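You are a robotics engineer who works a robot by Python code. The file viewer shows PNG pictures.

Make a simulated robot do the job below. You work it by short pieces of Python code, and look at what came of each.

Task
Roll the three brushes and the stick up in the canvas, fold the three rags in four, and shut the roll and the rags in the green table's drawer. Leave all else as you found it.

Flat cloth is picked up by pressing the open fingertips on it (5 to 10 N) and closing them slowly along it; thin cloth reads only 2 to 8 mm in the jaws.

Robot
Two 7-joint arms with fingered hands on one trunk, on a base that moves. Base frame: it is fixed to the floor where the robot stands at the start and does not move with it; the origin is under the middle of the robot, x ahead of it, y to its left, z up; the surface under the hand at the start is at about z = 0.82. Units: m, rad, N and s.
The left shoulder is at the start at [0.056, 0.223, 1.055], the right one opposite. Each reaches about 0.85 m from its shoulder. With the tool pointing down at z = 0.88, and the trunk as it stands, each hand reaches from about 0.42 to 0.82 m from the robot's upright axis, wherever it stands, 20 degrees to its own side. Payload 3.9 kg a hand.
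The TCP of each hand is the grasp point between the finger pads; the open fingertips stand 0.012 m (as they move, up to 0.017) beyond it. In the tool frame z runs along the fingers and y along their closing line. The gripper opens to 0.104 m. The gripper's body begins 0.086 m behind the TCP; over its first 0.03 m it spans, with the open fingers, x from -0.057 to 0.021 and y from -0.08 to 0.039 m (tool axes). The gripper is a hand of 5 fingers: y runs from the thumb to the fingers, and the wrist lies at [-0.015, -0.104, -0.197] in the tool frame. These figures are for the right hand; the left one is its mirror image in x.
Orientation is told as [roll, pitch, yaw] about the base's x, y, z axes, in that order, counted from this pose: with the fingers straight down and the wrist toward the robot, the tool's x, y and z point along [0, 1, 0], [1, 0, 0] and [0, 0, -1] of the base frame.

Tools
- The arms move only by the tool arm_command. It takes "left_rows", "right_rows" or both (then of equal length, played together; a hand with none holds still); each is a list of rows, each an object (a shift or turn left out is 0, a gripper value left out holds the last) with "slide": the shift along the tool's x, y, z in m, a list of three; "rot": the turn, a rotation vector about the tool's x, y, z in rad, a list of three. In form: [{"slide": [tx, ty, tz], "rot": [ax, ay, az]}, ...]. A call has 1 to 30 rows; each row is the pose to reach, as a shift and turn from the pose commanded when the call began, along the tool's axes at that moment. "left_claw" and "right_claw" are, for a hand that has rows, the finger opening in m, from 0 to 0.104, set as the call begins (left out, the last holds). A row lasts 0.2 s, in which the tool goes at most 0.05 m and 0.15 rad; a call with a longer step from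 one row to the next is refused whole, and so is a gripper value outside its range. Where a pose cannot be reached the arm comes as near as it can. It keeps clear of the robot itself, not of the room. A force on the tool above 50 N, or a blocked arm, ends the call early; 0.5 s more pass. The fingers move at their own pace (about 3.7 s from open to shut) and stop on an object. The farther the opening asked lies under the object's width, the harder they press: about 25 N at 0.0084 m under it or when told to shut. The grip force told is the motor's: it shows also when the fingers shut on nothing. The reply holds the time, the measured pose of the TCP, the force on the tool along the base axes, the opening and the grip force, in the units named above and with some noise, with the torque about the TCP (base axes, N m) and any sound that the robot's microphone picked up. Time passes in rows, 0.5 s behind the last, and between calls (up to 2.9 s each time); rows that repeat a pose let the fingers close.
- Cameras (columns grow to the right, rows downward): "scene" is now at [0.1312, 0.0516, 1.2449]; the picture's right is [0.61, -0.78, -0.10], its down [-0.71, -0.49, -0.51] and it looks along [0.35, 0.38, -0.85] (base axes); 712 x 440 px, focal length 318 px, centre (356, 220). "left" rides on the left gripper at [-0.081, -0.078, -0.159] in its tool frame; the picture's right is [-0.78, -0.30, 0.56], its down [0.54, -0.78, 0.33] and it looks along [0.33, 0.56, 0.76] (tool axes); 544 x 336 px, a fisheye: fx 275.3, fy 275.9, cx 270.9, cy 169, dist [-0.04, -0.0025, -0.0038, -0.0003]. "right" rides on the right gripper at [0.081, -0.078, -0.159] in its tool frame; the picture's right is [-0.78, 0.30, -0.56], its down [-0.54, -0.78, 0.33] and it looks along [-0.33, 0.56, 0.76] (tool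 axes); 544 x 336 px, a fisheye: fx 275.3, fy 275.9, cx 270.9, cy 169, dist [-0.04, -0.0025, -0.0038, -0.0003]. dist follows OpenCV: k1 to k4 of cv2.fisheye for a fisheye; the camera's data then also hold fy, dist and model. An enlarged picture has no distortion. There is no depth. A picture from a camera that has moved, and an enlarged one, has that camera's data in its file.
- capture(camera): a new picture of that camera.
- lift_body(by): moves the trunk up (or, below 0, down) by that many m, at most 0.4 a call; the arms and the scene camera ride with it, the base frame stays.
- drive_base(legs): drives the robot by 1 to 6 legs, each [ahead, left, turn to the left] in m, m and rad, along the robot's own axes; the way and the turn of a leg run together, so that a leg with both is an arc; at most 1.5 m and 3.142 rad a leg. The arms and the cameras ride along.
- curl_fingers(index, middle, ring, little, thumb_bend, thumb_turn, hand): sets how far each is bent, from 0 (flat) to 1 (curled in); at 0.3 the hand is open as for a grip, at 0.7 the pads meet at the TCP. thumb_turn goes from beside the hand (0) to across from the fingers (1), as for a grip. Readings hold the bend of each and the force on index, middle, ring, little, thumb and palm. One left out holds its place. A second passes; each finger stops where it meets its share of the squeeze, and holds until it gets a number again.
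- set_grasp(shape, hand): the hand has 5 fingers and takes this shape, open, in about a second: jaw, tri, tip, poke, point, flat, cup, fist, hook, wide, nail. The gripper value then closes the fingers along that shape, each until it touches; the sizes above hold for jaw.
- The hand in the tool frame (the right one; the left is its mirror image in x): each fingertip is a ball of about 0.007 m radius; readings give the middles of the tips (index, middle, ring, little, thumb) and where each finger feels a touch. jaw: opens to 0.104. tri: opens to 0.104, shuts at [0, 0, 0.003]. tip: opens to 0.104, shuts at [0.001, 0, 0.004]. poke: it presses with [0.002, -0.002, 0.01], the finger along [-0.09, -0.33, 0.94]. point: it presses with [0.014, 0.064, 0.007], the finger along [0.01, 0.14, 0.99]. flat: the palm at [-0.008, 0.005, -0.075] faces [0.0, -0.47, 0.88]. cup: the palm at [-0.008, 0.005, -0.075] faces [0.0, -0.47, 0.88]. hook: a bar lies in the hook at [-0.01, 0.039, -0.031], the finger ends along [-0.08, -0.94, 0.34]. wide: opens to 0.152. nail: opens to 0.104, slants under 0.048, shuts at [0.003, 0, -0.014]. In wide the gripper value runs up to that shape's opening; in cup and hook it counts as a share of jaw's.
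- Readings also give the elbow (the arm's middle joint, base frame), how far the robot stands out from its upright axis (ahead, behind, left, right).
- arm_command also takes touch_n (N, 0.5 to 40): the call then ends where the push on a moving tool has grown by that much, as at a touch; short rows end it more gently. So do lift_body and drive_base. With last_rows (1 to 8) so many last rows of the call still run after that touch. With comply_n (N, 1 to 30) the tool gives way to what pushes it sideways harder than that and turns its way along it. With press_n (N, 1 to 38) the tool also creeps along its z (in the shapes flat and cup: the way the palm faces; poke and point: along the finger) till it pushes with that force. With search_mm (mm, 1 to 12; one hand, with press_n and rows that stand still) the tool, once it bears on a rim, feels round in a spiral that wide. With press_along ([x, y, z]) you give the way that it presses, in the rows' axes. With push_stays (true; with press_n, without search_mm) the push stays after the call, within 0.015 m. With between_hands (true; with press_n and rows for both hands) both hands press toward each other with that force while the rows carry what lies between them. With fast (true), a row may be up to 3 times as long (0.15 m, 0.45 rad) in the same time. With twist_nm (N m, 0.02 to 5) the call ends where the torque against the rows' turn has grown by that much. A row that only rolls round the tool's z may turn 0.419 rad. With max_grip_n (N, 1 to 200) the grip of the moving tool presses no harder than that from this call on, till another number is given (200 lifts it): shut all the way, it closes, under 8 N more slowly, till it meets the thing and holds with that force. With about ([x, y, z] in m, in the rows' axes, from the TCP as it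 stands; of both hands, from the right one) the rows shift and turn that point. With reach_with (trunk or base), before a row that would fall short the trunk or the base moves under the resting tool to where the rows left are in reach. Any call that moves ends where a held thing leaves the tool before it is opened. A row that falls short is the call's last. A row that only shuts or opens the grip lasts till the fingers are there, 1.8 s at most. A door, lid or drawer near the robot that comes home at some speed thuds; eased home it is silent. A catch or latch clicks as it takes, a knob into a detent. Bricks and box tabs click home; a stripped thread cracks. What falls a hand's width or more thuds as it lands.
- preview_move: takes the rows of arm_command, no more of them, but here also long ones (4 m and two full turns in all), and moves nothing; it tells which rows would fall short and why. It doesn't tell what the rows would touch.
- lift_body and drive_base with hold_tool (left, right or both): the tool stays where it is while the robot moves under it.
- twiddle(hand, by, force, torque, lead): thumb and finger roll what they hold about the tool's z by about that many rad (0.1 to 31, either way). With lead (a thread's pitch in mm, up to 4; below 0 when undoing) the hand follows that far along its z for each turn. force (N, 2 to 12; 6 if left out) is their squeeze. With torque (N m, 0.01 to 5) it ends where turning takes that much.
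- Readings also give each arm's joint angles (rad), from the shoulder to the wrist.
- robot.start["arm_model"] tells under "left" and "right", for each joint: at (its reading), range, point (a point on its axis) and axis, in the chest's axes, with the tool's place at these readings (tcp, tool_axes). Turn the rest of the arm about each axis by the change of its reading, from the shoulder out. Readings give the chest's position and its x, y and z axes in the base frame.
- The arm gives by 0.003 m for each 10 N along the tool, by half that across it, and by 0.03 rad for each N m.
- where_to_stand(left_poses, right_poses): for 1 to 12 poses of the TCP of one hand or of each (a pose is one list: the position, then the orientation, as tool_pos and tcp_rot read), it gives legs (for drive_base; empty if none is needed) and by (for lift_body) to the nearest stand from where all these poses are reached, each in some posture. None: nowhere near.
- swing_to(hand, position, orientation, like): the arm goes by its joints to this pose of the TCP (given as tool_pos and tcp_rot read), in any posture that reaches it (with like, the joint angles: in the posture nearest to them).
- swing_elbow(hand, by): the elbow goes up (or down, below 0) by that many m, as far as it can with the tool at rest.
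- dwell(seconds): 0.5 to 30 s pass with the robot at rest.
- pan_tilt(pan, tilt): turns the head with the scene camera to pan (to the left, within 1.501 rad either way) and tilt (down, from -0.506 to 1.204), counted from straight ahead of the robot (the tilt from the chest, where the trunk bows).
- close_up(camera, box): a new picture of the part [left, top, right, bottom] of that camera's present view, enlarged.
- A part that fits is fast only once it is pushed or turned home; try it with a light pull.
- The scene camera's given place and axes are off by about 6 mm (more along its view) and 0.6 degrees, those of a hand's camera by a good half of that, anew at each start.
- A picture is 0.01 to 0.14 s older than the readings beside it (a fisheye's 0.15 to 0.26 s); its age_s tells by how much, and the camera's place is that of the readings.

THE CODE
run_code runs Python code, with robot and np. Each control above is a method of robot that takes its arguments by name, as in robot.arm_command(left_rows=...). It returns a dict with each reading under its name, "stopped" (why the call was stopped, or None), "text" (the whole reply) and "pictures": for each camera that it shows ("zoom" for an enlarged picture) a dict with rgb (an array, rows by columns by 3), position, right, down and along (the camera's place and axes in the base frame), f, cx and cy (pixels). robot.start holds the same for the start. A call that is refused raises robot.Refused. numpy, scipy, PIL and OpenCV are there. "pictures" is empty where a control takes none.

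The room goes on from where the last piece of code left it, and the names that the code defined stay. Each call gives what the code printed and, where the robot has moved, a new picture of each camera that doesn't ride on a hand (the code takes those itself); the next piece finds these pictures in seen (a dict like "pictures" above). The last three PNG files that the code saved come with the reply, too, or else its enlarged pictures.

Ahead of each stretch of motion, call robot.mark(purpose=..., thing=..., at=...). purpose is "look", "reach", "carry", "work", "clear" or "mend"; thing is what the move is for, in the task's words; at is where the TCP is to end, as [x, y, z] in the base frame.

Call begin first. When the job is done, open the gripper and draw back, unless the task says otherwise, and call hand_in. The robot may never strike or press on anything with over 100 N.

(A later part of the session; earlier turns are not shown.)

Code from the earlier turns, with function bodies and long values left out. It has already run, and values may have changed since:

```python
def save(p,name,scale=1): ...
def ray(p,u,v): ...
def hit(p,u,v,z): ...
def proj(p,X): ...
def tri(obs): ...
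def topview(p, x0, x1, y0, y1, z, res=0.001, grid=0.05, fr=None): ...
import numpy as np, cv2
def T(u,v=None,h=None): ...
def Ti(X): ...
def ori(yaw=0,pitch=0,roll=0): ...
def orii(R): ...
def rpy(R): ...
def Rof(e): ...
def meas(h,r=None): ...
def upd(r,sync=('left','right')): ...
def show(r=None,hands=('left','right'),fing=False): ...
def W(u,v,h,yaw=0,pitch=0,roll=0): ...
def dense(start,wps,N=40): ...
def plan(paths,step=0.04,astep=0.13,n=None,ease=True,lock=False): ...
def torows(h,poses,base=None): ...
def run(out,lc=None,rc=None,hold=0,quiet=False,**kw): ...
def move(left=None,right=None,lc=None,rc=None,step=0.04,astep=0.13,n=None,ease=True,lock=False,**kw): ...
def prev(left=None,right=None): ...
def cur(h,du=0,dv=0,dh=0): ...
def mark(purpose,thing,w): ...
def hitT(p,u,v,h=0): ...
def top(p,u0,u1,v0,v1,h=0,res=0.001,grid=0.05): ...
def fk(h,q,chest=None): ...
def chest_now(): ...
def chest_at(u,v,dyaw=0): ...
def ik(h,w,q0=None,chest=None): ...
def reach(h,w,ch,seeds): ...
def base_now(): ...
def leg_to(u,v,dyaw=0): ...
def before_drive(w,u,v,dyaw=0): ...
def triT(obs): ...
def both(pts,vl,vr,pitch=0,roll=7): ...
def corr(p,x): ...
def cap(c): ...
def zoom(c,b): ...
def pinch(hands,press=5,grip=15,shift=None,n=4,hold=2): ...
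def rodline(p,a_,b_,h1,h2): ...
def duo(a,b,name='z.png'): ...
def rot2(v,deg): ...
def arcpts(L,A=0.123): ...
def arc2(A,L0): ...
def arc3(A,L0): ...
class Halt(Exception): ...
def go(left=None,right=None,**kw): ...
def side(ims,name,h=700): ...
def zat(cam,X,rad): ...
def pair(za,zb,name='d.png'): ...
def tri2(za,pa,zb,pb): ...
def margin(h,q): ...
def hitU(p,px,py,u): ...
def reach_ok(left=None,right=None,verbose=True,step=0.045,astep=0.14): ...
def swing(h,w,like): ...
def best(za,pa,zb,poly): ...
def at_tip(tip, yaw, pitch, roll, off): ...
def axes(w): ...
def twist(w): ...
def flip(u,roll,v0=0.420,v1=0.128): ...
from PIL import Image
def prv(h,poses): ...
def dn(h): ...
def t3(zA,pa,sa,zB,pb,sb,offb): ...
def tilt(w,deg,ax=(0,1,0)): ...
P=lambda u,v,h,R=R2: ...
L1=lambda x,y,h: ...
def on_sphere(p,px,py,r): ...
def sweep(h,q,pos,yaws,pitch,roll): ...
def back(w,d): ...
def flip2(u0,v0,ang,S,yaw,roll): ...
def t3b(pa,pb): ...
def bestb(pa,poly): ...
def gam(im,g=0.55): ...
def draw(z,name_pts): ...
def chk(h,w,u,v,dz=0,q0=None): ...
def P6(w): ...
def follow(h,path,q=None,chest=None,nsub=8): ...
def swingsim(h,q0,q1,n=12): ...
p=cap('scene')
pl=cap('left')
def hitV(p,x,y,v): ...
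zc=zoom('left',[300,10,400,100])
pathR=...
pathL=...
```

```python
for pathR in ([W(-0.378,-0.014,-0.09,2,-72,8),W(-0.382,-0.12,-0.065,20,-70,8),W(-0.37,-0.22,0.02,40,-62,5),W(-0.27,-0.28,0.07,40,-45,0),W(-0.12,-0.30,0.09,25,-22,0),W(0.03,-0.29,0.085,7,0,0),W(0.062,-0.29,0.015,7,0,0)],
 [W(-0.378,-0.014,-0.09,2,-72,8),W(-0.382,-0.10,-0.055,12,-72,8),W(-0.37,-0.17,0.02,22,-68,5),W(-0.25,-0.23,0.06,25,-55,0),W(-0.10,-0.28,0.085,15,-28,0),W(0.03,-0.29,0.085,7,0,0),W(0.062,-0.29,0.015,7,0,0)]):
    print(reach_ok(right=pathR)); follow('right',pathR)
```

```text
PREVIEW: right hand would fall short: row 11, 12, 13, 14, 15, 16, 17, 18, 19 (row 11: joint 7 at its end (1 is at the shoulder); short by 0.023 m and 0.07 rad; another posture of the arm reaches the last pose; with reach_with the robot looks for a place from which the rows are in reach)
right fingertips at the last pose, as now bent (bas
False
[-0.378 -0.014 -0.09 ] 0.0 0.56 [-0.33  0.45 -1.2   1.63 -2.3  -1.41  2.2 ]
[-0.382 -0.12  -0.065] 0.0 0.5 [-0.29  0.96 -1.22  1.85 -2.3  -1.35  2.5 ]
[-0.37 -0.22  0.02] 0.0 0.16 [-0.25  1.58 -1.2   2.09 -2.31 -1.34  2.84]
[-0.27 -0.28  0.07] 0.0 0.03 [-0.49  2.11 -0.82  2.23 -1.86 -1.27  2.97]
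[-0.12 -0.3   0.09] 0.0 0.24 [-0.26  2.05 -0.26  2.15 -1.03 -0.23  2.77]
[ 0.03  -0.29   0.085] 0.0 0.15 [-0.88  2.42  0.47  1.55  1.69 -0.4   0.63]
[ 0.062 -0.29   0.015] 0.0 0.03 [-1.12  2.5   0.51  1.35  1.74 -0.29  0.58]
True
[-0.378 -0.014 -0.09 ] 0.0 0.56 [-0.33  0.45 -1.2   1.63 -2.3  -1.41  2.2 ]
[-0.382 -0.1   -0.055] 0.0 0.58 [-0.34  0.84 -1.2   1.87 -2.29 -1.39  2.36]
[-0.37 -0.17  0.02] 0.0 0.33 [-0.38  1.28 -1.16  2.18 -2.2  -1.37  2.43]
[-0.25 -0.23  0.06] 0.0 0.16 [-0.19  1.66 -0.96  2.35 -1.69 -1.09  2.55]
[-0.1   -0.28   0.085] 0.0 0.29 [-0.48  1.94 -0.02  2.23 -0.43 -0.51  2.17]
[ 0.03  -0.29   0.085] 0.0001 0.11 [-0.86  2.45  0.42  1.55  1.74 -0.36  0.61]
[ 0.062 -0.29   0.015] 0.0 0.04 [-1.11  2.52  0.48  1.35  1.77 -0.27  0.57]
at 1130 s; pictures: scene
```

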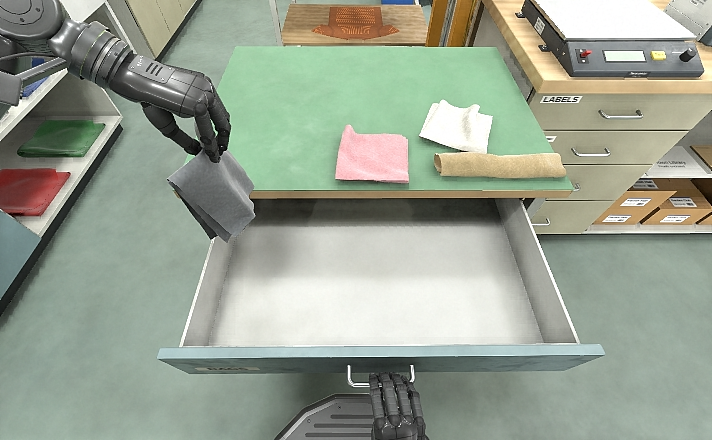

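```python
pathR=[W(-0.378,-0.014,-0.09,2,-72,8),W(-0.382,-0.08,-0.05,10,-70,8),W(-0.365,-0.125,0.024,15,-62,5),W(-0.25,-0.16,0.034,15,-52,0),W(-0.13,-0.21,0.05,12,-38,0),W(-0.03,-0.27,0.09,7,-15,0)]
pathL=[W(-0.09,0.22,0.15,-45,-14,0),W(-0.078,0.21,0.10,-10,-18,0),W(-0.068,0.21,0.03,0,-22,0)]
follow('right',pathR)
print(reach_ok(right=pathR,left=pathL))
mark('clear','drawer handle',pathR[-1])
r=move(right=[cur('right')],n=3,ease=False,rc=0.034)
r=go(right=pathR[:1],n=3)
show(hands=('right',),fing=True)
```

```text
[-0.378 -0.014 -0.09 ] 0.0 0.56 [-0.33  0.45 -1.2   1.63 -2.3  -1.41  2.2 ]
[-0.382 -0.08  -0.05 ] 0.0 0.6 [-0.36  0.79 -1.19  1.91 -2.26 -1.34  2.27]
[-0.365 -0.125  0.024] 0.0 0.19 [-0.44  1.12 -1.14  2.32 -2.05 -1.22  2.14]
[-0.25  -0.16   0.034] 0.0 0.06 [-0.22  1.23 -0.91  2.45 -1.41 -1.    1.94]
[-0.13 -0.21  0.05] 0.0 0.15 [ 0.24  1.3  -0.78  2.36 -0.45 -0.76  1.58]
[-0.03 -0.27  0.09] 0.0 0.52 [ 0.92  1.17 -0.88  2.    0.76 -0.96  0.75]
True
right uvh [-0.3468 -0.0095 -0.0981] ypr [  2.9 -72.2   5.6] F [-0.4 -1.  -0.2] w 0.0351 gf 0.1 ff [0.0, 0.0, 0.1, 0.0, 0.0, 0.1] q [-0.28  0.42 -1.17  1.6  -2.26 -1.38  2.2 ]
  > right joints allow a turn about the tool's z of: [0.524, -2.094]
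right uvh [-0.3804 -0.0136 -0.0881] ypr [  1.9 -72.1   7.8] F [-0.1 -0.8 -0.1] w 0.0351 gf 0.1 ff [0.0, 0.1, 0.0, 0.0, 0.1, 0.1] q [-0.33  0.46 -1.21  1.64 -2.3  -1.42  2.2 ]
  > right joints allow a turn about the tool's z of: [0.175, -1.745]
right uvh [-0.3804 -0.0136 -0.0881] ypr [  1.9 -72.1   7.8] F [-0.1 -0.8 -0.1] w 0.0351 gf 0.1 ff [0.0, 0.1, 0.0, 0.0, 0.1, 0.1] q [-0.33  0.46 -1.21  1.64 -2.3  -1.42  2.2 ]
  tips [[-0.3707, -0.0062, -0.0659], [-0.3667, -0.0233, -0.0667], [-0.3693, -0.0403, -0.067], [-0.3774, -0.0578, -0.0614], [-0.385, -0.0137, -0.1128]] bend [0.57, 0.57, 0.57, 0.57, 0.56, 1.0]
  > right joints allow a turn about the tool's z of: [0.175, -1.745]
at 1134 s; pictures: scene
```

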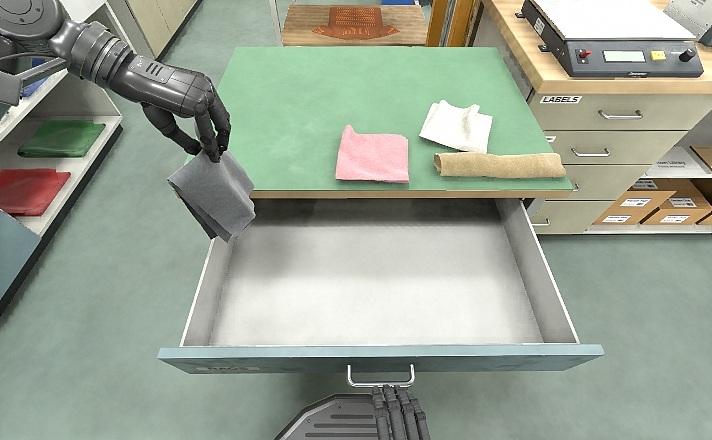

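```python
mark('carry','grey rag',pathL[-1])
r=go(right=pathR[1:],left=pathL,step=0.035)
show()
za=zat('scene',(-0.07,0.21,-0.06),70); za['rgb']=gam(za['rgb'])
zb=zoom('left',[170,20,480,330]); zb['rgb']=gam(zb['rgb'])
pair(za,zb)
pr=cap('right'); Image.fromarray(gam(pr['rgb'])).resize((1088,672)).save('c.png')
```

```text
left uvh [-0.069   0.2093  0.0301] ypr [ -0.1 -21.9   0.1] F [-0.4  1.   0.2] w 0.0 gf 12.3 ff [0.0, 0.0, 0.0, 0.1, 0.0, 0.0] q [ 0.78  0.87 -1.06  2.2   0.07 -1.3   1.23]
right uvh [-0.0275 -0.2704  0.0876] ypr [  7.3 -14.8   0.2] F [-0.4 -0.6  0.1] w 0.0351 gf 0.0 ff [0.0, 0.0, 0.0, 0.0, 0.1, 0.0] q [ 0.91  1.16 -0.87  1.99  0.77 -0.95  0.74]
  > left joints allow a turn about the tool's z of: [4.712, -1.571]
  > right joints allow a turn about the tool's z of: [2.269, -3.491]
left uvh [-0.069   0.2093  0.0301] ypr [ -0.1 -21.9   0.1] F [-0.4  1.   0.2] w 0.0 gf 12.3 ff [0.0, 0.0, 0.0, 0.1, 0.0, 0.0] q [ 0.78  0.87 -1.06  2.2   0.07 -1.3   1.23]
right uvh [-0.0275 -0.2704  0.0876] ypr [  7.3 -14.8   0.2] F [-0.4 -0.6  0.1] w 0.0351 gf 0.0 ff [0.0, 0.0, 0.0, 0.0, 0.1, 0.0] q [ 0.91  1.16 -0.87  1.99  0.77 -0.95  0.74]
  > left joints allow a turn about the tool's z of: [4.712, -1.571]
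  > right joints allow a turn about the tool's z of: [2.269, -3.491]
offset 712
at 1139 s; pictures: scene, d.png, c.png
```

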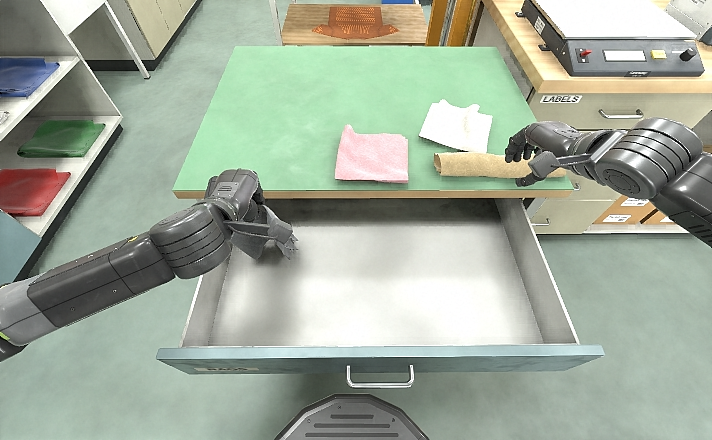

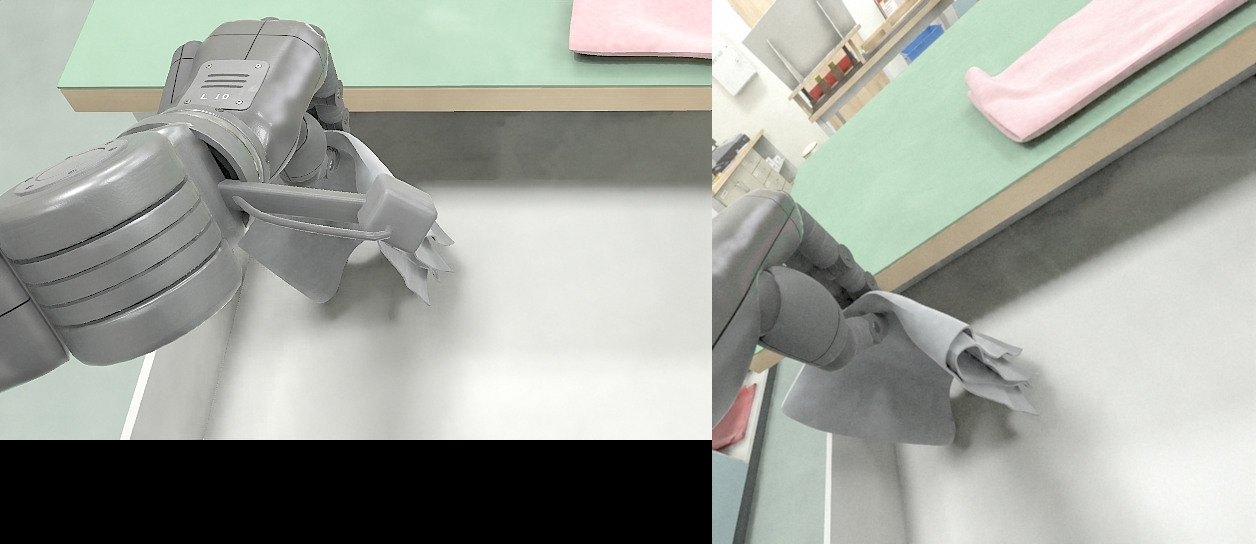

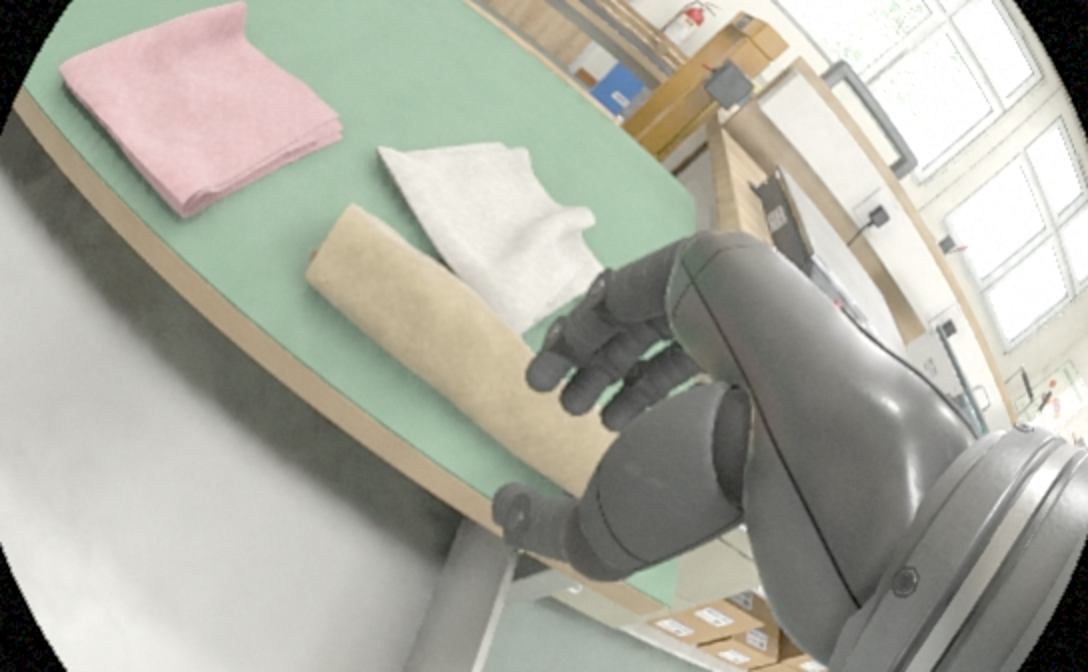

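```python
for nm,a,b in [('BL',(324,302),(241,443)),('BR1',(429,305),(326,414)),('BR2',(453,272),(319,386)),('BR3',(453,243),(309,350)),('TL',(241,248),(72,412))]:
    print(nm,triT([(za,*a),(zb,*b)]))
```

```text
BL (array([-0.0959,  0.2419, -0.1262]), [0.0005, 0.0005])
BR1 (array([-0.0948,  0.1685, -0.1329]), [0.0004, 0.0004])
BR2 (array([-0.0747,  0.1572, -0.1246]), [0.0057, 0.0057])
BR3 (array([-0.0445,  0.1554, -0.1283]), [0.0001, 0.0001])
TL (array([-0.1556,  0.225 ,  0.0665]), [0.0149, 0.0149])
at 1139 s; pictures: none, as the robot has not moved
```

```python
w_=W(-0.096,0.2315,0.1853,-91.2,-9.8,0.2)
for nm,(x,y) in dict(tip=(385,305),th1=(330,272),th2=(295,240),th3=(285,208),palm=(220,178),ring=(150,150),knuck=(425,165),fing=(460,240)).items():
    q=T(*hitU(p,x/2,y/2,-0.096)); print(nm,np.round(w_[1].T@(q-w_[0]),3))
UG=-0.095
turn=[W(-0.085,0.10,0.04,-40,-22,0),W(UG,-0.02,0.04,-78,-24,0),W(UG,-0.085,0.035,-90,-25,0)]
lay=[W(UG,-0.02,-0.015,-90,-30,0),W(UG,0.05,-0.07,-90,-30,0),W(UG,0.12,-0.105,-90,-21,0),W(UG,0.215,-0.115,-90,-5,0)]
print(reach_ok(left=turn+lay)); follow('left',turn+lay)
```

```text
tip [-0.001 -0.03  -0.005]
th1 [-0.001 -0.05  -0.039]
th2 [-0.001 -0.057 -0.066]
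th3 [-0.001 -0.047 -0.088]
palm [-0.001 -0.071 -0.112]
ring [-0.002 -0.097 -0.134]
knuck [ 0.001  0.054 -0.101]
fing [ 0.001  0.05  -0.049]
True
[-0.085  0.1    0.04 ] 0.0 0.41 [ 0.99  0.87 -1.23  2.1   0.53 -0.73  0.72]
[-0.095 -0.02   0.04 ] 0.0 0.81 [ 1.24  0.58 -1.44  1.71  1.69 -0.51 -0.53]
[-0.095 -0.085  0.035] 0.0 0.75 [ 1.2   0.35 -1.35  1.45  1.89 -0.7  -0.88]
[-0.095 -0.02  -0.015] 0.0 0.81 [ 0.99  0.48 -1.21  1.43  2.05 -0.76 -1.22]
[-0.095  0.05  -0.07 ] 0.0 0.71 [ 0.86  0.56 -1.13  1.33  2.15 -0.88 -1.47]
[-0.095  0.12  -0.105] 0.0 0.77 [ 0.88  0.66 -1.17  1.3   2.09 -0.93 -1.48]
[-0.095  0.215 -0.115] 0.0 0.95 [ 0.98  0.79 -1.28  1.36  1.91 -0.99 -1.34]
at 1139 s; pictures: scene
```

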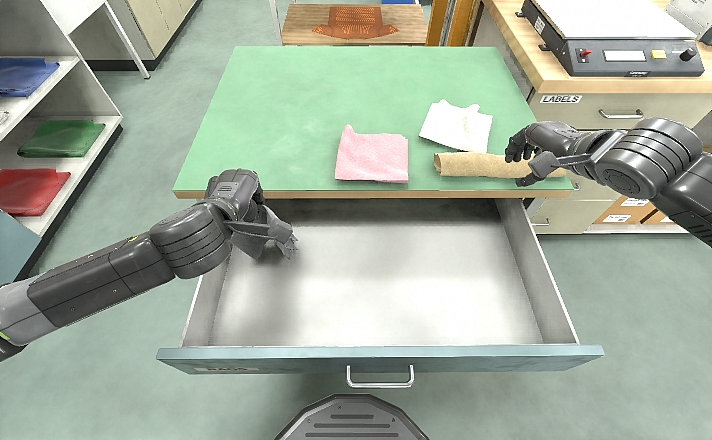

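```python
mark('carry','grey rag',lay[-1])
r=go(left=turn,step=0.04)
r=go(left=lay[:2],step=0.022)
show(hands=('left',))
za=zat('scene',(UG,0.0,-0.11),60); za['rgb']=gam(za['rgb'])
zb=zoom('left',[170,20,480,330]); zb['rgb']=gam(zb['rgb'])
pair(za,zb)
pr=cap('right'); Image.fromarray(gam(pr['rgb'])).resize((1088,672)).save('c.png')
```

```text
left uvh [-0.0944 -0.0849  0.0356] ypr [-90.  -25.4  -0.1] F [-0.5  1.5 -0.2] w 0.0 gf 11.6 ff [0.0, 0.0, 0.1, 0.0, 0.1, 0.1] q [ 1.24  0.36 -1.42  1.46  1.96 -0.65 -0.9 ]
  > left joints allow a turn about the tool's z of: [2.269, -0.175]
left uvh [-0.0949  0.0507 -0.0696] ypr [-90.  -29.7   0.2] F [-0.3  1.4 -0.4] w 0.0 gf 11.9 ff [0.1, 0.0, 0.1, 0.1, 0.0, 0.1] q [ 0.91  0.58 -1.2   1.34  2.2  -0.84 -1.48]
  > left joints allow a turn about the tool's z of: [2.094, -0.524]
left uvh [-0.0949  0.0507 -0.0696] ypr [-90.  -29.7   0.2] F [-0.3  1.4 -0.4] w 0.0 gf 11.9 ff [0.1, 0.0, 0.1, 0.1, 0.0, 0.1] q [ 0.91  0.58 -1.2   1.34  2.2  -0.84 -1.48]
  > left joints allow a turn about the tool's z of: [2.094, -0.524]
offset 712
at 1145 s; pictures: scene, d.png, c.png
```

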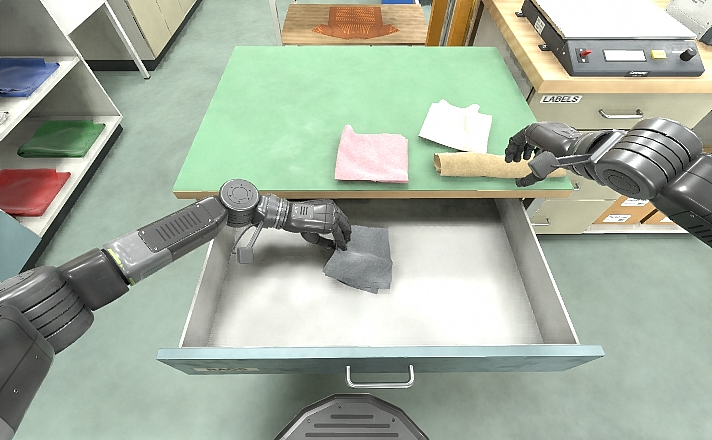

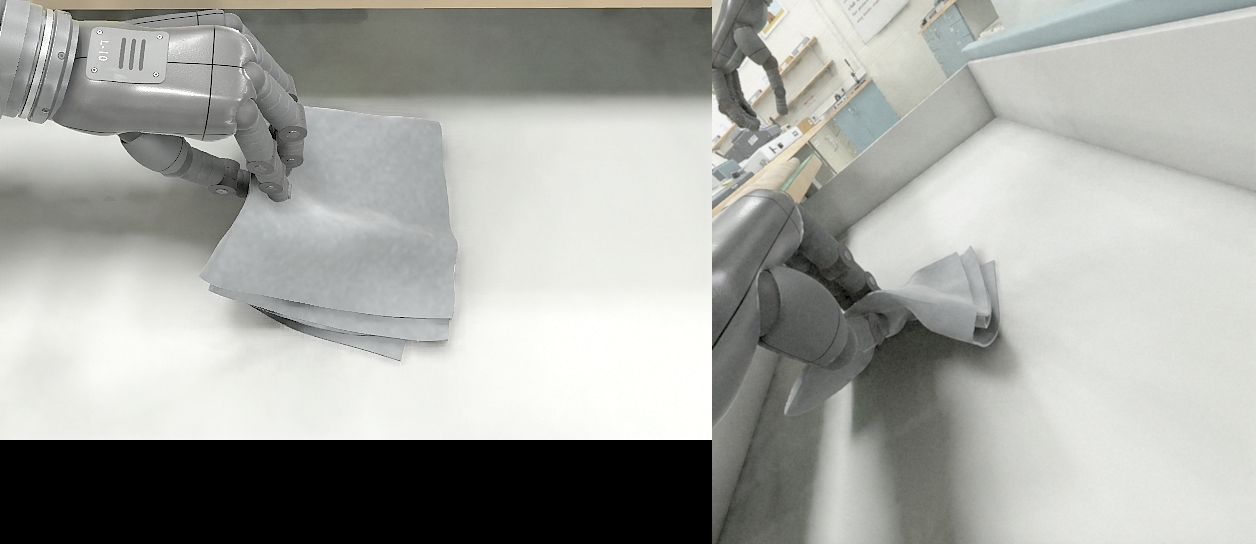

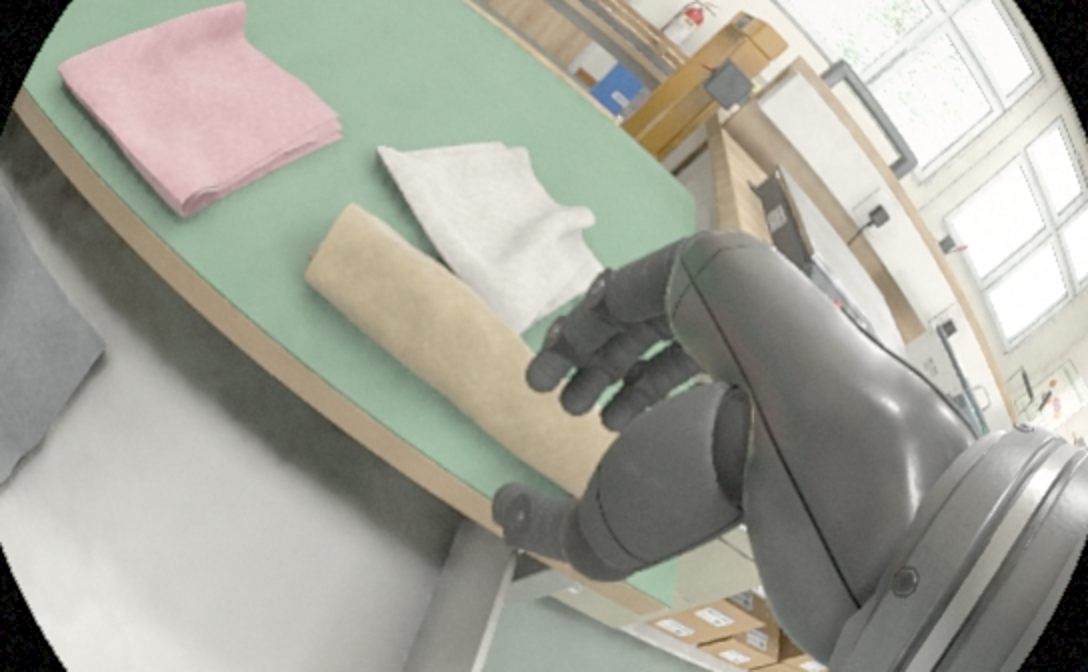

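```python
for a,b in [((451,319),(243,253)),((447,340),(261,246)),((401,360),(284,261))]: print(triT([(za,*a),(zb,*b)]))
r=go(left=lay[2:],step=0.02)
show(hands=('left',),fing=True)
za=zat('scene',(UG,0.16,-0.13),60); za['rgb']=gam(za['rgb'])
zb=zoom('left',[170,20,480,330]); zb['rgb']=gam(zb['rgb'])
pair(za,zb)
```

```text
(array([-0.1477, -0.0569, -0.1384]), [0.0003, 0.0003])
(array([-0.1634, -0.0529, -0.1384]), [0.0025, 0.0025])
(array([-0.1728, -0.0258, -0.1456]), [0.0025, 0.0025])
left uvh [-0.0943  0.2154 -0.1153] ypr [-90.1  -5.   -0.1] F [-0.3  0.8  0.5] w 0.0 gf 12.4 ff [0.0, 0.0, 0.1, 0.0, 0.0, 0.0] q [ 1.04  0.8  -1.38  1.36  1.97 -0.94 -1.36]
  > left joints allow a turn about the tool's z of: [2.094, -0.524]
left uvh [-0.0943  0.2154 -0.1153] ypr [-90.1  -5.   -0.1] F [-0.3  0.8  0.5] w 0.0 gf 12.4 ff [0.0, 0.0, 0.1, 0.0, 0.0, 0.0] q [ 1.04  0.8  -1.38  1.36  1.97 -0.94 -1.36]
  tips [[-0.0996, 0.2137, -0.1189], [-0.0834, 0.2153, -0.1196], [-0.0676, 0.215, -0.1166], [-0.0516, 0.215, -0.1024], [-0.0943, 0.2299, -0.1193]] bend [0.71, 0.71, 0.72, 0.72, 0.64, 1.0]
  > left joints allow a turn about the tool's z of: [2.094, -0.524]
offset 712
at 1148 s; pictures: scene, d.png
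```

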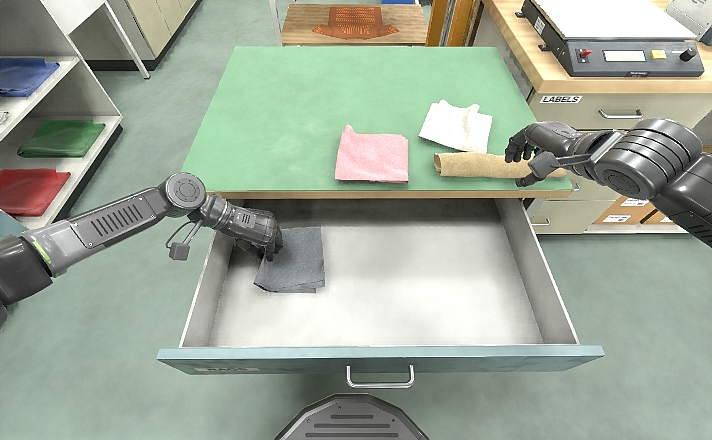

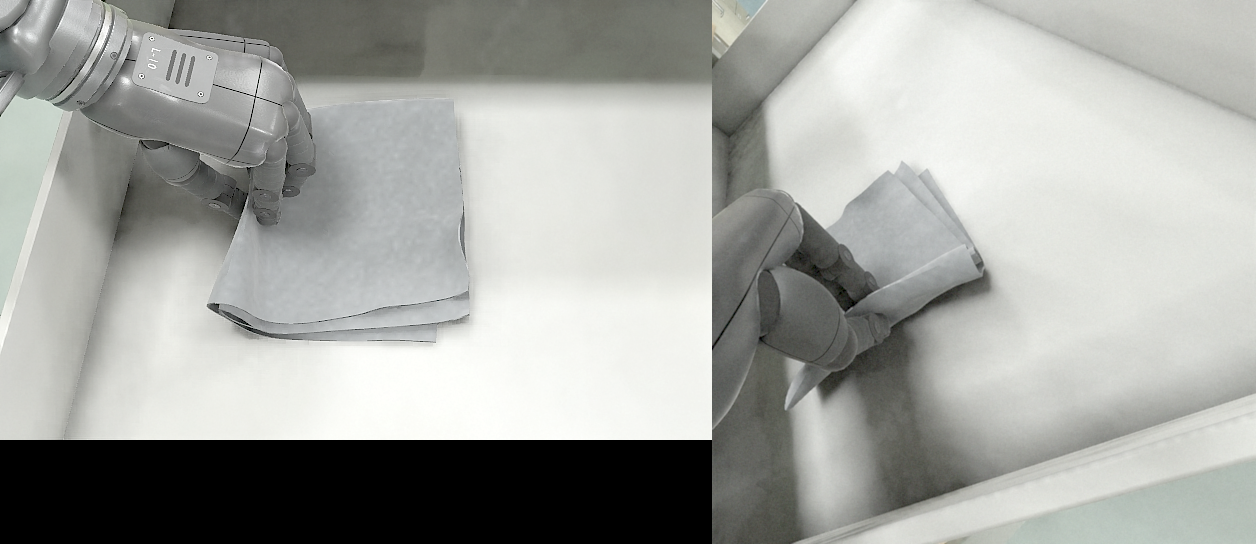

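```python
mark('clear','grey rag',W(UG,0.21,0.0,-80,-5,0))
r=go(left=[cur('left',0,0.004,0.0)],n=7,ease=False,lc=0.06)
za=zat('scene',(UG,0.16,-0.13),60); za['rgb']=gam(za['rgb'])
zb=zoom('left',[170,20,480,330]); zb['rgb']=gam(zb['rgb'])
pair(za,zb); show(hands=('left',),fing=True)
```

```text
left uvh [-0.094   0.2192 -0.1149] ypr [-90.1  -5.   -0.1] F [-0.2  1.   0.4] w 0.0593 gf 0.0 ff [0.0, 0.0, 0.0, 0.0, 0.1, 0.0] q [ 1.04  0.81 -1.38  1.36  1.98 -0.95 -1.36]
  > left joints allow a turn about the tool's z of: [2.094, -0.524]
offset 712
left uvh [-0.094   0.2192 -0.1149] ypr [-90.1  -5.   -0.1] F [-0.2  1.   0.4] w 0.0593 gf 0.0 ff [0.0, 0.0, 0.0, 0.0, 0.1, 0.0] q [ 1.04  0.81 -1.38  1.36  1.98 -0.95 -1.36]
  tips [[-0.0999, 0.182, -0.1152], [-0.083, 0.1827, -0.115], [-0.0666, 0.1819, -0.1117], [-0.0516, 0.181, -0.0993], [-0.0936, 0.2568, -0.121]] bend [0.47, 0.47, 0.47, 0.47, 0.48, 1.0]
  > left joints allow a turn about the tool's z of: [2.094, -0.524]
at 1151 s; pictures: scene, d.png
```

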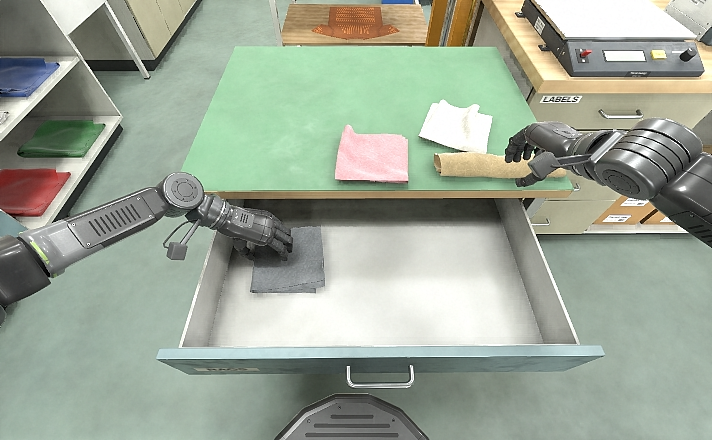

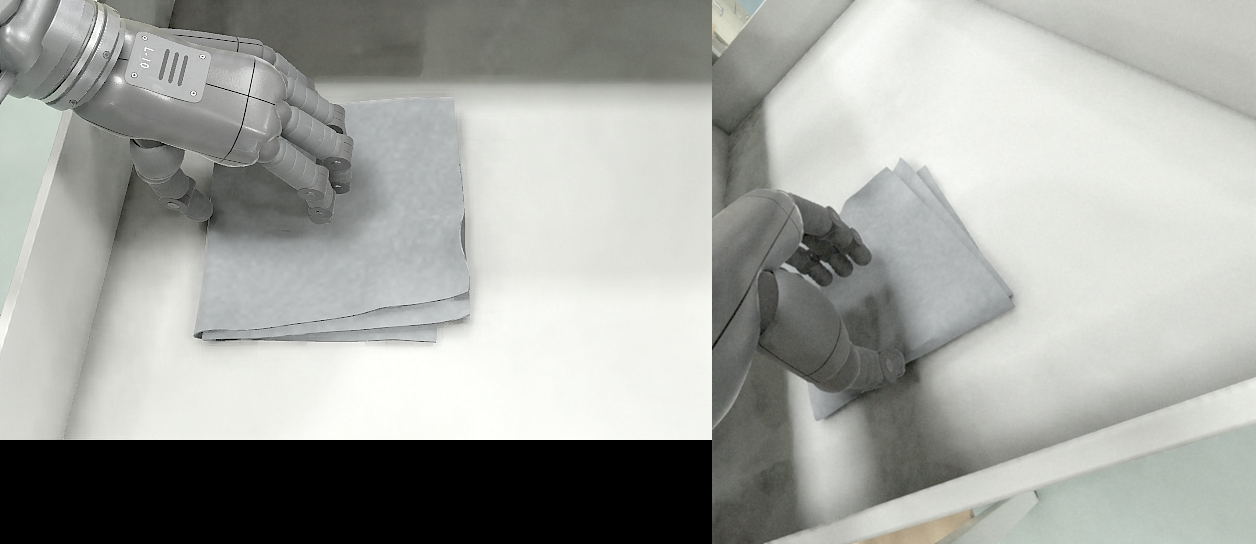

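```python
for nm,a,b in [('top',(468,291),(177,167)),('mid',(468,320),(190,158)),('bot',(436,342),(212,166)),('spineN',(196,334),(302,305))]:
    print(nm,triT([(za,*a),(zb,*b)]))
print('far right',hitT(za,454,98,-0.138))
zp=zat('scene',(0.1,-0.02,0),55); save(zp,'a.png',1)
Image.fromarray(top(zp,-0.02,0.24,-0.14,0.12,0.006,0.0004)).save('b.png')
zw=zat('scene',(0.19,-0.23,0),55); save(zw,'c.png',1)
```

```text
top (array([-0.143 ,  0.0889, -0.1364]), [0.003, 0.003])
mid (array([-0.1582,  0.0879, -0.1393]), [0.0011, 0.0011])
bot (array([-0.1696,  0.1067, -0.1457]), [0.0015, 0.0015])
spineN (array([-0.1678,  0.2476, -0.1414]), [0.0028, 0.0028])
far right [ 0.0021  0.1056 -0.138 ]
at 1151 s; pictures: a.png, b.png, c.png
```

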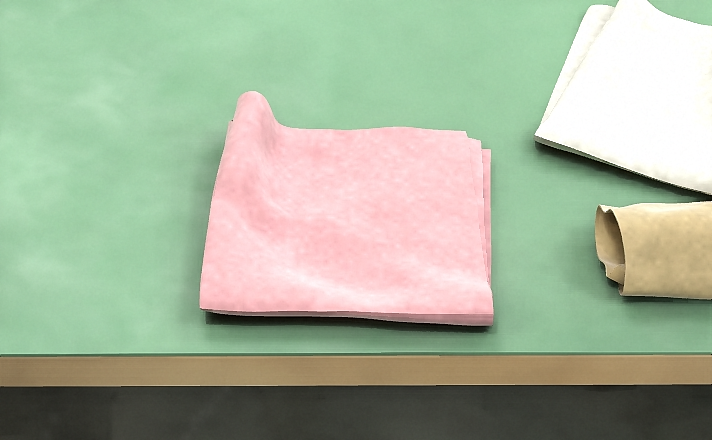

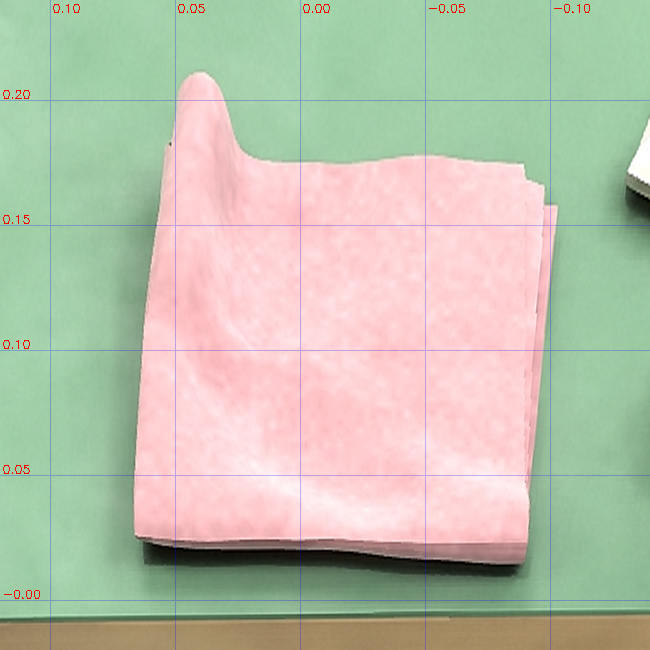

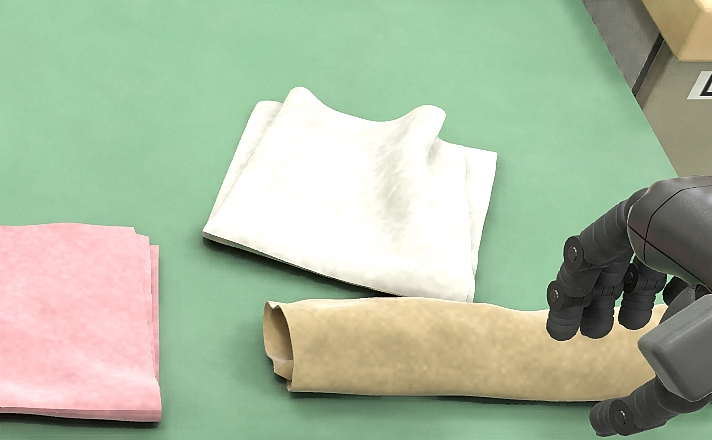

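```python
pL=[W(UG,0.215,-0.07,-88,-4,0),W(UG,0.19,0.03,-60,-3,0),W(-0.07,0.17,0.09,-25,-3,0)]
pR=[W(0.02,-0.285,0.085,7,-6,0),W(0.058,-0.292,0.07,7,0,0)]
mark('reach','canvas roll',W(0.062,-0.292,0.0148,7,0,0))
r=go(left=pL,right=pR,rc=0.054,lc=0.06)
show()
za=zat('scene',(0.07,-0.29,0.02),70); za['rgb']=gam(za['rgb'])
zb=zoom('right',[110,100,370,336]); zb['rgb']=gam(zb['rgb'])
pair(za,zb)
pr=cap('right'); Image.fromarray(top(pr,-0.02,0.2,-0.47,-0.1,0.012,0.0004)).save('b.png')
```

```text
left uvh [-0.0706  0.1702  0.0907] ypr [-25.   -3.2  -0.2] F [-0.3  1.   0.5] w 0.0593 gf 0.1 ff [0.1, 0.1, 0.0, 0.0, 0.0, 0.0] q [ 1.43  0.9  -1.4   2.05  0.97 -1.11  0.81]
right uvh [ 0.057  -0.2917  0.0709] ypr [ 6.8 -0.3  0.1] F [-0.5 -0.4 -0.2] w 0.0523 gf 0.0 ff [0.0, 0.1, 0.0, 0.0, 0.1, 0.0] q [ 1.18  0.86 -0.96  1.43  1.02 -1.14  0.35]
  > left joints allow a turn about the tool's z of: [3.491, -2.269]
  > right joints allow a turn about the tool's z of: [2.094, -1.396]
left uvh [-0.0706  0.1702  0.0907] ypr [-25.   -3.2  -0.2] F [-0.3  1.   0.5] w 0.0593 gf 0.1 ff [0.1, 0.1, 0.0, 0.0, 0.0, 0.0] q [ 1.43  0.9  -1.4   2.05  0.97 -1.11  0.81]
right uvh [ 0.057  -0.2917  0.0709] ypr [ 6.8 -0.3  0.1] F [-0.5 -0.4 -0.2] w 0.0523 gf 0.0 ff [0.0, 0.1, 0.0, 0.0, 0.1, 0.0] q [ 1.18  0.86 -0.96  1.43  1.02 -1.14  0.35]
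  > left joints allow a turn about the tool's z of: [3.491, -2.269]
  > right joints allow a turn about the tool's z of: [2.094, -1.396]
offset 712
at 1154 s; pictures: scene, d.png, b.png
```

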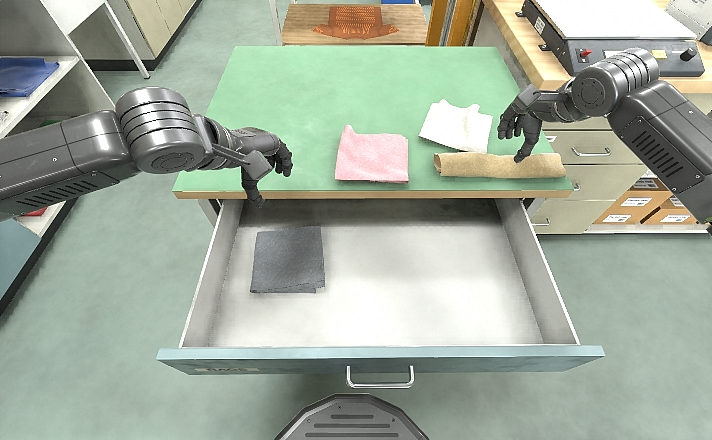

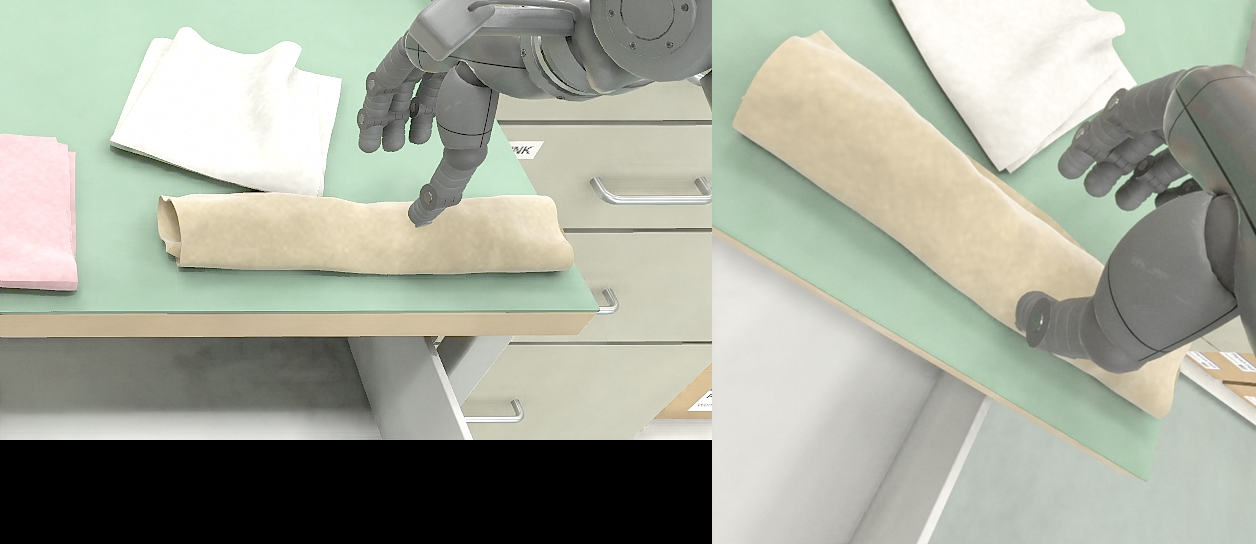

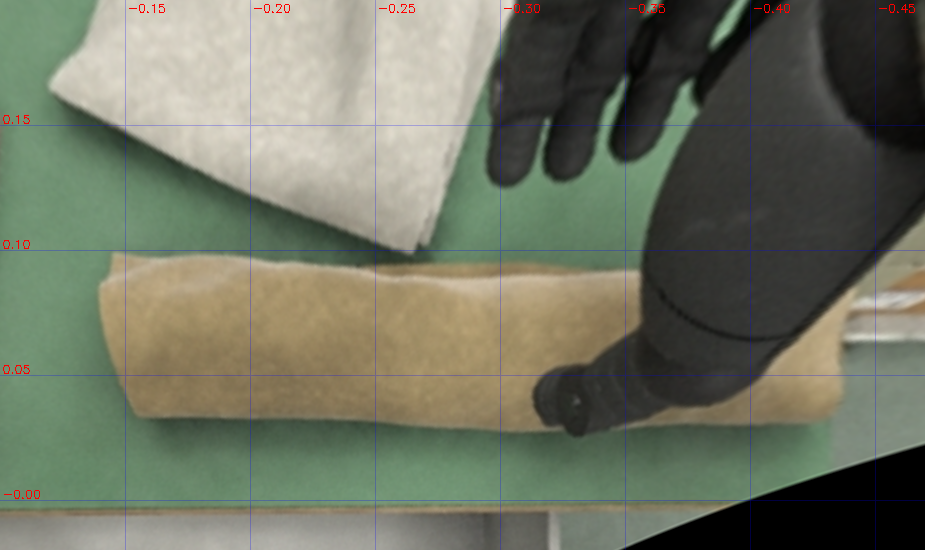

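```python
for h in (0.005,0.012,0.02,0.028):
    print(h,'scene near',np.round(hitT(za,370,273,h),4),'far',np.round(hitT(za,362,201,h),4),'| cam near',np.round(hitT(zb,985-712,312,h),4),'far',np.round(hitT(zb,1035-712,218,h),4))
print('white corner',hitT(zb,1008-712,173,0.002),'tail',hitT(zb,1040-712,207,0.001), Ti(zb['position']))
print('ends',triT([(za,180,266),(zb,734-712,127)]),triT([(za,572,268),(zb,1166-712,417)]))
```

```text
0.005 scene near [ 0.0332 -0.2944  0.005 ] far [ 0.1059 -0.3086  0.005 ] | cam near [ 0.0289 -0.3021  0.005 ] far [ 0.0918 -0.3021  0.005 ]
0.012 scene near [ 0.0265 -0.2898  0.012 ] far [ 0.0981 -0.3038  0.012 ] | cam near [ 0.0271 -0.2995  0.012 ] far [ 0.088  -0.2996  0.012 ]
0.02 scene near [ 0.0187 -0.2846  0.02  ] far [ 0.0892 -0.2984  0.02  ] | cam near [ 0.025  -0.2966  0.02  ] far [ 0.0836 -0.2966  0.02  ]
0.028 scene near [ 0.011  -0.2793  0.028 ] far [ 0.0803 -0.2929  0.028 ] | cam near [ 0.0229 -0.2937  0.028 ] far [ 0.0793 -0.2937  0.028 ]
white corner [ 0.1069 -0.2731  0.002 ] tail [ 0.1024 -0.303   0.001 ] [-0.0303 -0.2202  0.2303]
ends (array([ 0.0308, -0.1587,  0.0152]), [0.002, 0.002]) (array([ 0.0343, -0.4337,  0.0114]), [0.0017, 0.0017])
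at 1154 s; pictures: none, as the robot has not moved
```

```python
G=W(0.056,-0.295,0.0148,6,0,0)
r=go(right=[W(0.056,-0.295,0.04,6,0,0),G],rc=0.060,step=0.015)
show(hands=('right',),fing=True)
zb0=zoom('right',[110,100,370,336]); zb0['rgb']=gam(zb0['rgb'])
r=move(right=[cur('right')],n=9,ease=False,rc=0.022,max_grip_n=3.5)
show(hands=('right',),fing=True)
za=zat('scene',(0.07,-0.29,0.02),70); za['rgb']=gam(za['rgb'])
zb=zoom('right',[110,100,370,336]); zb['rgb']=gam(zb['rgb'])
pair(za,zb); save(zb0,'b.png',1)
```

```text
right uvh [ 0.0556 -0.2948  0.0141] ypr [6.2 0.3 0.2] F [-0.5  0.1 -0.1] w 0.0577 gf 0.0 ff [0.0, 0.0, 0.1, 0.0, 0.0, 0.1] q [ 1.09  0.84 -0.97  1.38  0.98 -1.04  0.35]
  > right joints allow a turn about the tool's z of: [2.094, -1.222]
right uvh [ 0.0556 -0.2948  0.0141] ypr [6.2 0.3 0.2] F [-0.5  0.1 -0.1] w 0.0577 gf 0.0 ff [0.0, 0.0, 0.1, 0.0, 0.0, 0.1] q [ 1.09  0.84 -0.97  1.38  0.98 -1.04  0.35]
  tips [[0.092, -0.2858, 0.0093], [0.0929, -0.3021, 0.0102], [0.096, -0.3189, 0.0131], [0.0994, -0.3318, 0.0257], [0.017, -0.2989, 0.0112]] bend [0.47, 0.47, 0.47, 0.47, 0.49, 1.0]
  > right joints allow a turn about the tool's z of: [2.094, -1.222]
right uvh [ 0.0554 -0.2952  0.0147] ypr [6.2 0.3 0.2] F [-0.4 -0.7 -0.2] w 0.04 gf 3.8 ff [0.1, 0.1, 0.7, 0.0, 0.1, 0.0] q [ 1.09  0.84 -0.97  1.38  0.98 -1.04  0.35]
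  > right_touch: [-, -, [-0.0268, 0.017, -0.0002], -, -]
  > right joints allow a turn about the tool's z of: [2.094, -1.222]
right uvh [ 0.0554 -0.2952  0.0147] ypr [6.2 0.3 0.2] F [-0.4 -0.7 -0.2] w 0.04 gf 3.8 ff [0.1, 0.1, 0.7, 0.0, 0.1, 0.0] q [ 1.09  0.84 -0.97  1.38  0.98 -1.04  0.35]
  tips [[0.0826, -0.2862, 0.0109], [0.0831, -0.303, 0.0111], [0.0816, -0.3202, 0.0145], [0.0819, -0.3359, 0.0268], [0.0227, -0.2988, 0.0119]] bend [0.54, 0.55, 0.58, 0.6, 0.53, 1.0]
  > right_touch: [-, -, [-0.0268, 0.017, -0.0002], -, -]
  > right joints allow a turn about the tool's z of: [2.094, -1.222]
offset 712
at 1158 s; pictures: scene, d.png, b.png
```

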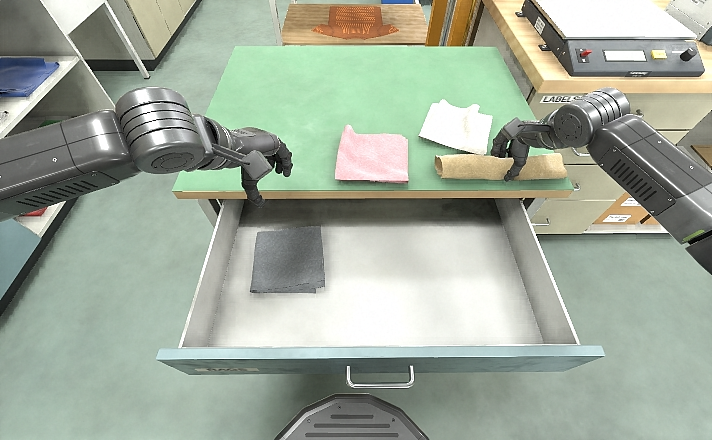

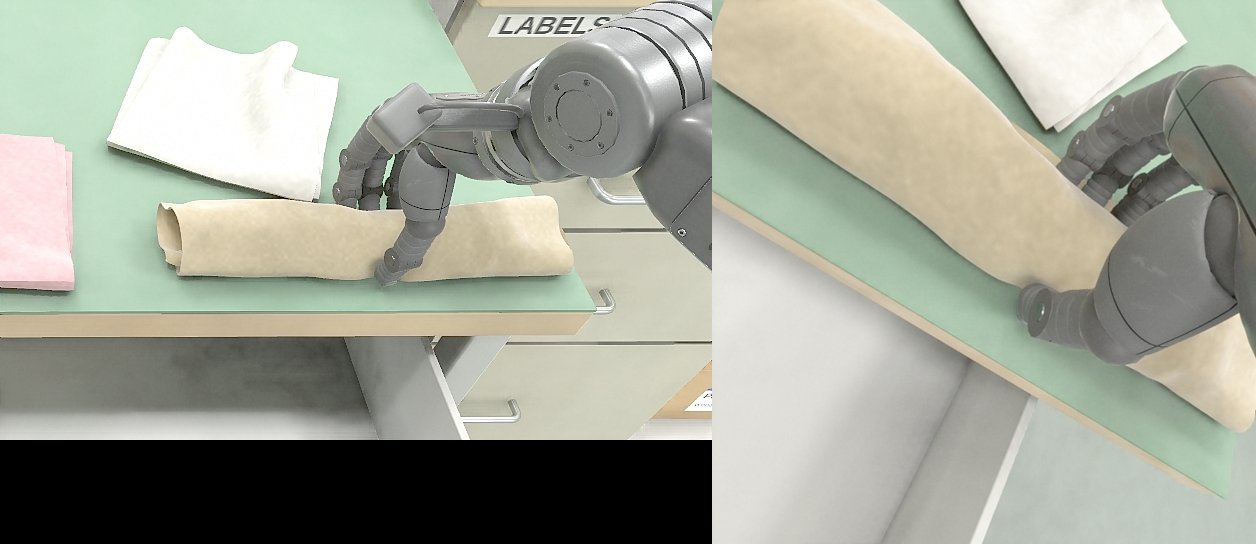

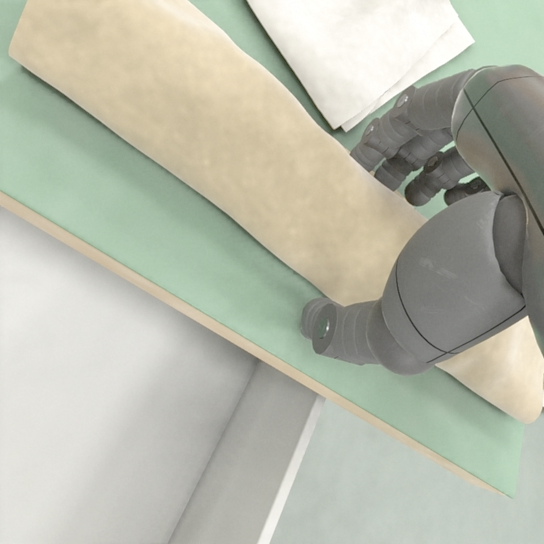

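```python
mark('carry','canvas roll',W(-0.22,-0.15,-0.129,6,0,0))
r=move(right=[cur('right',0,0,0.015)],n=6)
print(r['stopped'])
show(hands=('right',),fing=True)
za=zat('scene',(0.07,-0.29,0.02),70); za['rgb']=gam(za['rgb'])
zb=zoom('right',[110,100,370,336]); zb['rgb']=gam(zb['rgb'])
pair(za,zb)
```

```text
right uvh [ 0.0553 -0.2952  0.0296] ypr [6.2 0.3 0.2] F [-0.6 -0.2 -1.5] w 0.0398 gf 3.3 ff [0.1, 0.1, 0.8, 0.1, 0.1, 0.0] q [ 1.11  0.85 -0.96  1.4   0.99 -1.07  0.35]
  > right_touch: [-, -, [-0.0268, 0.0165, -0.0002], -, -]
  > right joints allow a turn about the tool's z of: [2.094, -1.222]
None
right uvh [ 0.0553 -0.2952  0.0296] ypr [6.2 0.3 0.2] F [-0.6 -0.2 -1.5] w 0.0398 gf 3.3 ff [0.1, 0.1, 0.8, 0.1, 0.1, 0.0] q [ 1.11  0.85 -0.96  1.4   0.99 -1.07  0.35]
  tips [[0.0825, -0.2862, 0.0258], [0.083, -0.3029, 0.026], [0.0815, -0.3202, 0.0294], [0.0818, -0.3359, 0.0417], [0.0226, -0.2988, 0.0268]] bend [0.54, 0.55, 0.58, 0.6, 0.53, 1.0]
  > right_touch: [-, -, [-0.0268, 0.0165, -0.0002], -, -]
  > right joints allow a turn about the tool's z of: [2.094, -1.222]
offset 712
at 1159 s; pictures: scene, d.png
```

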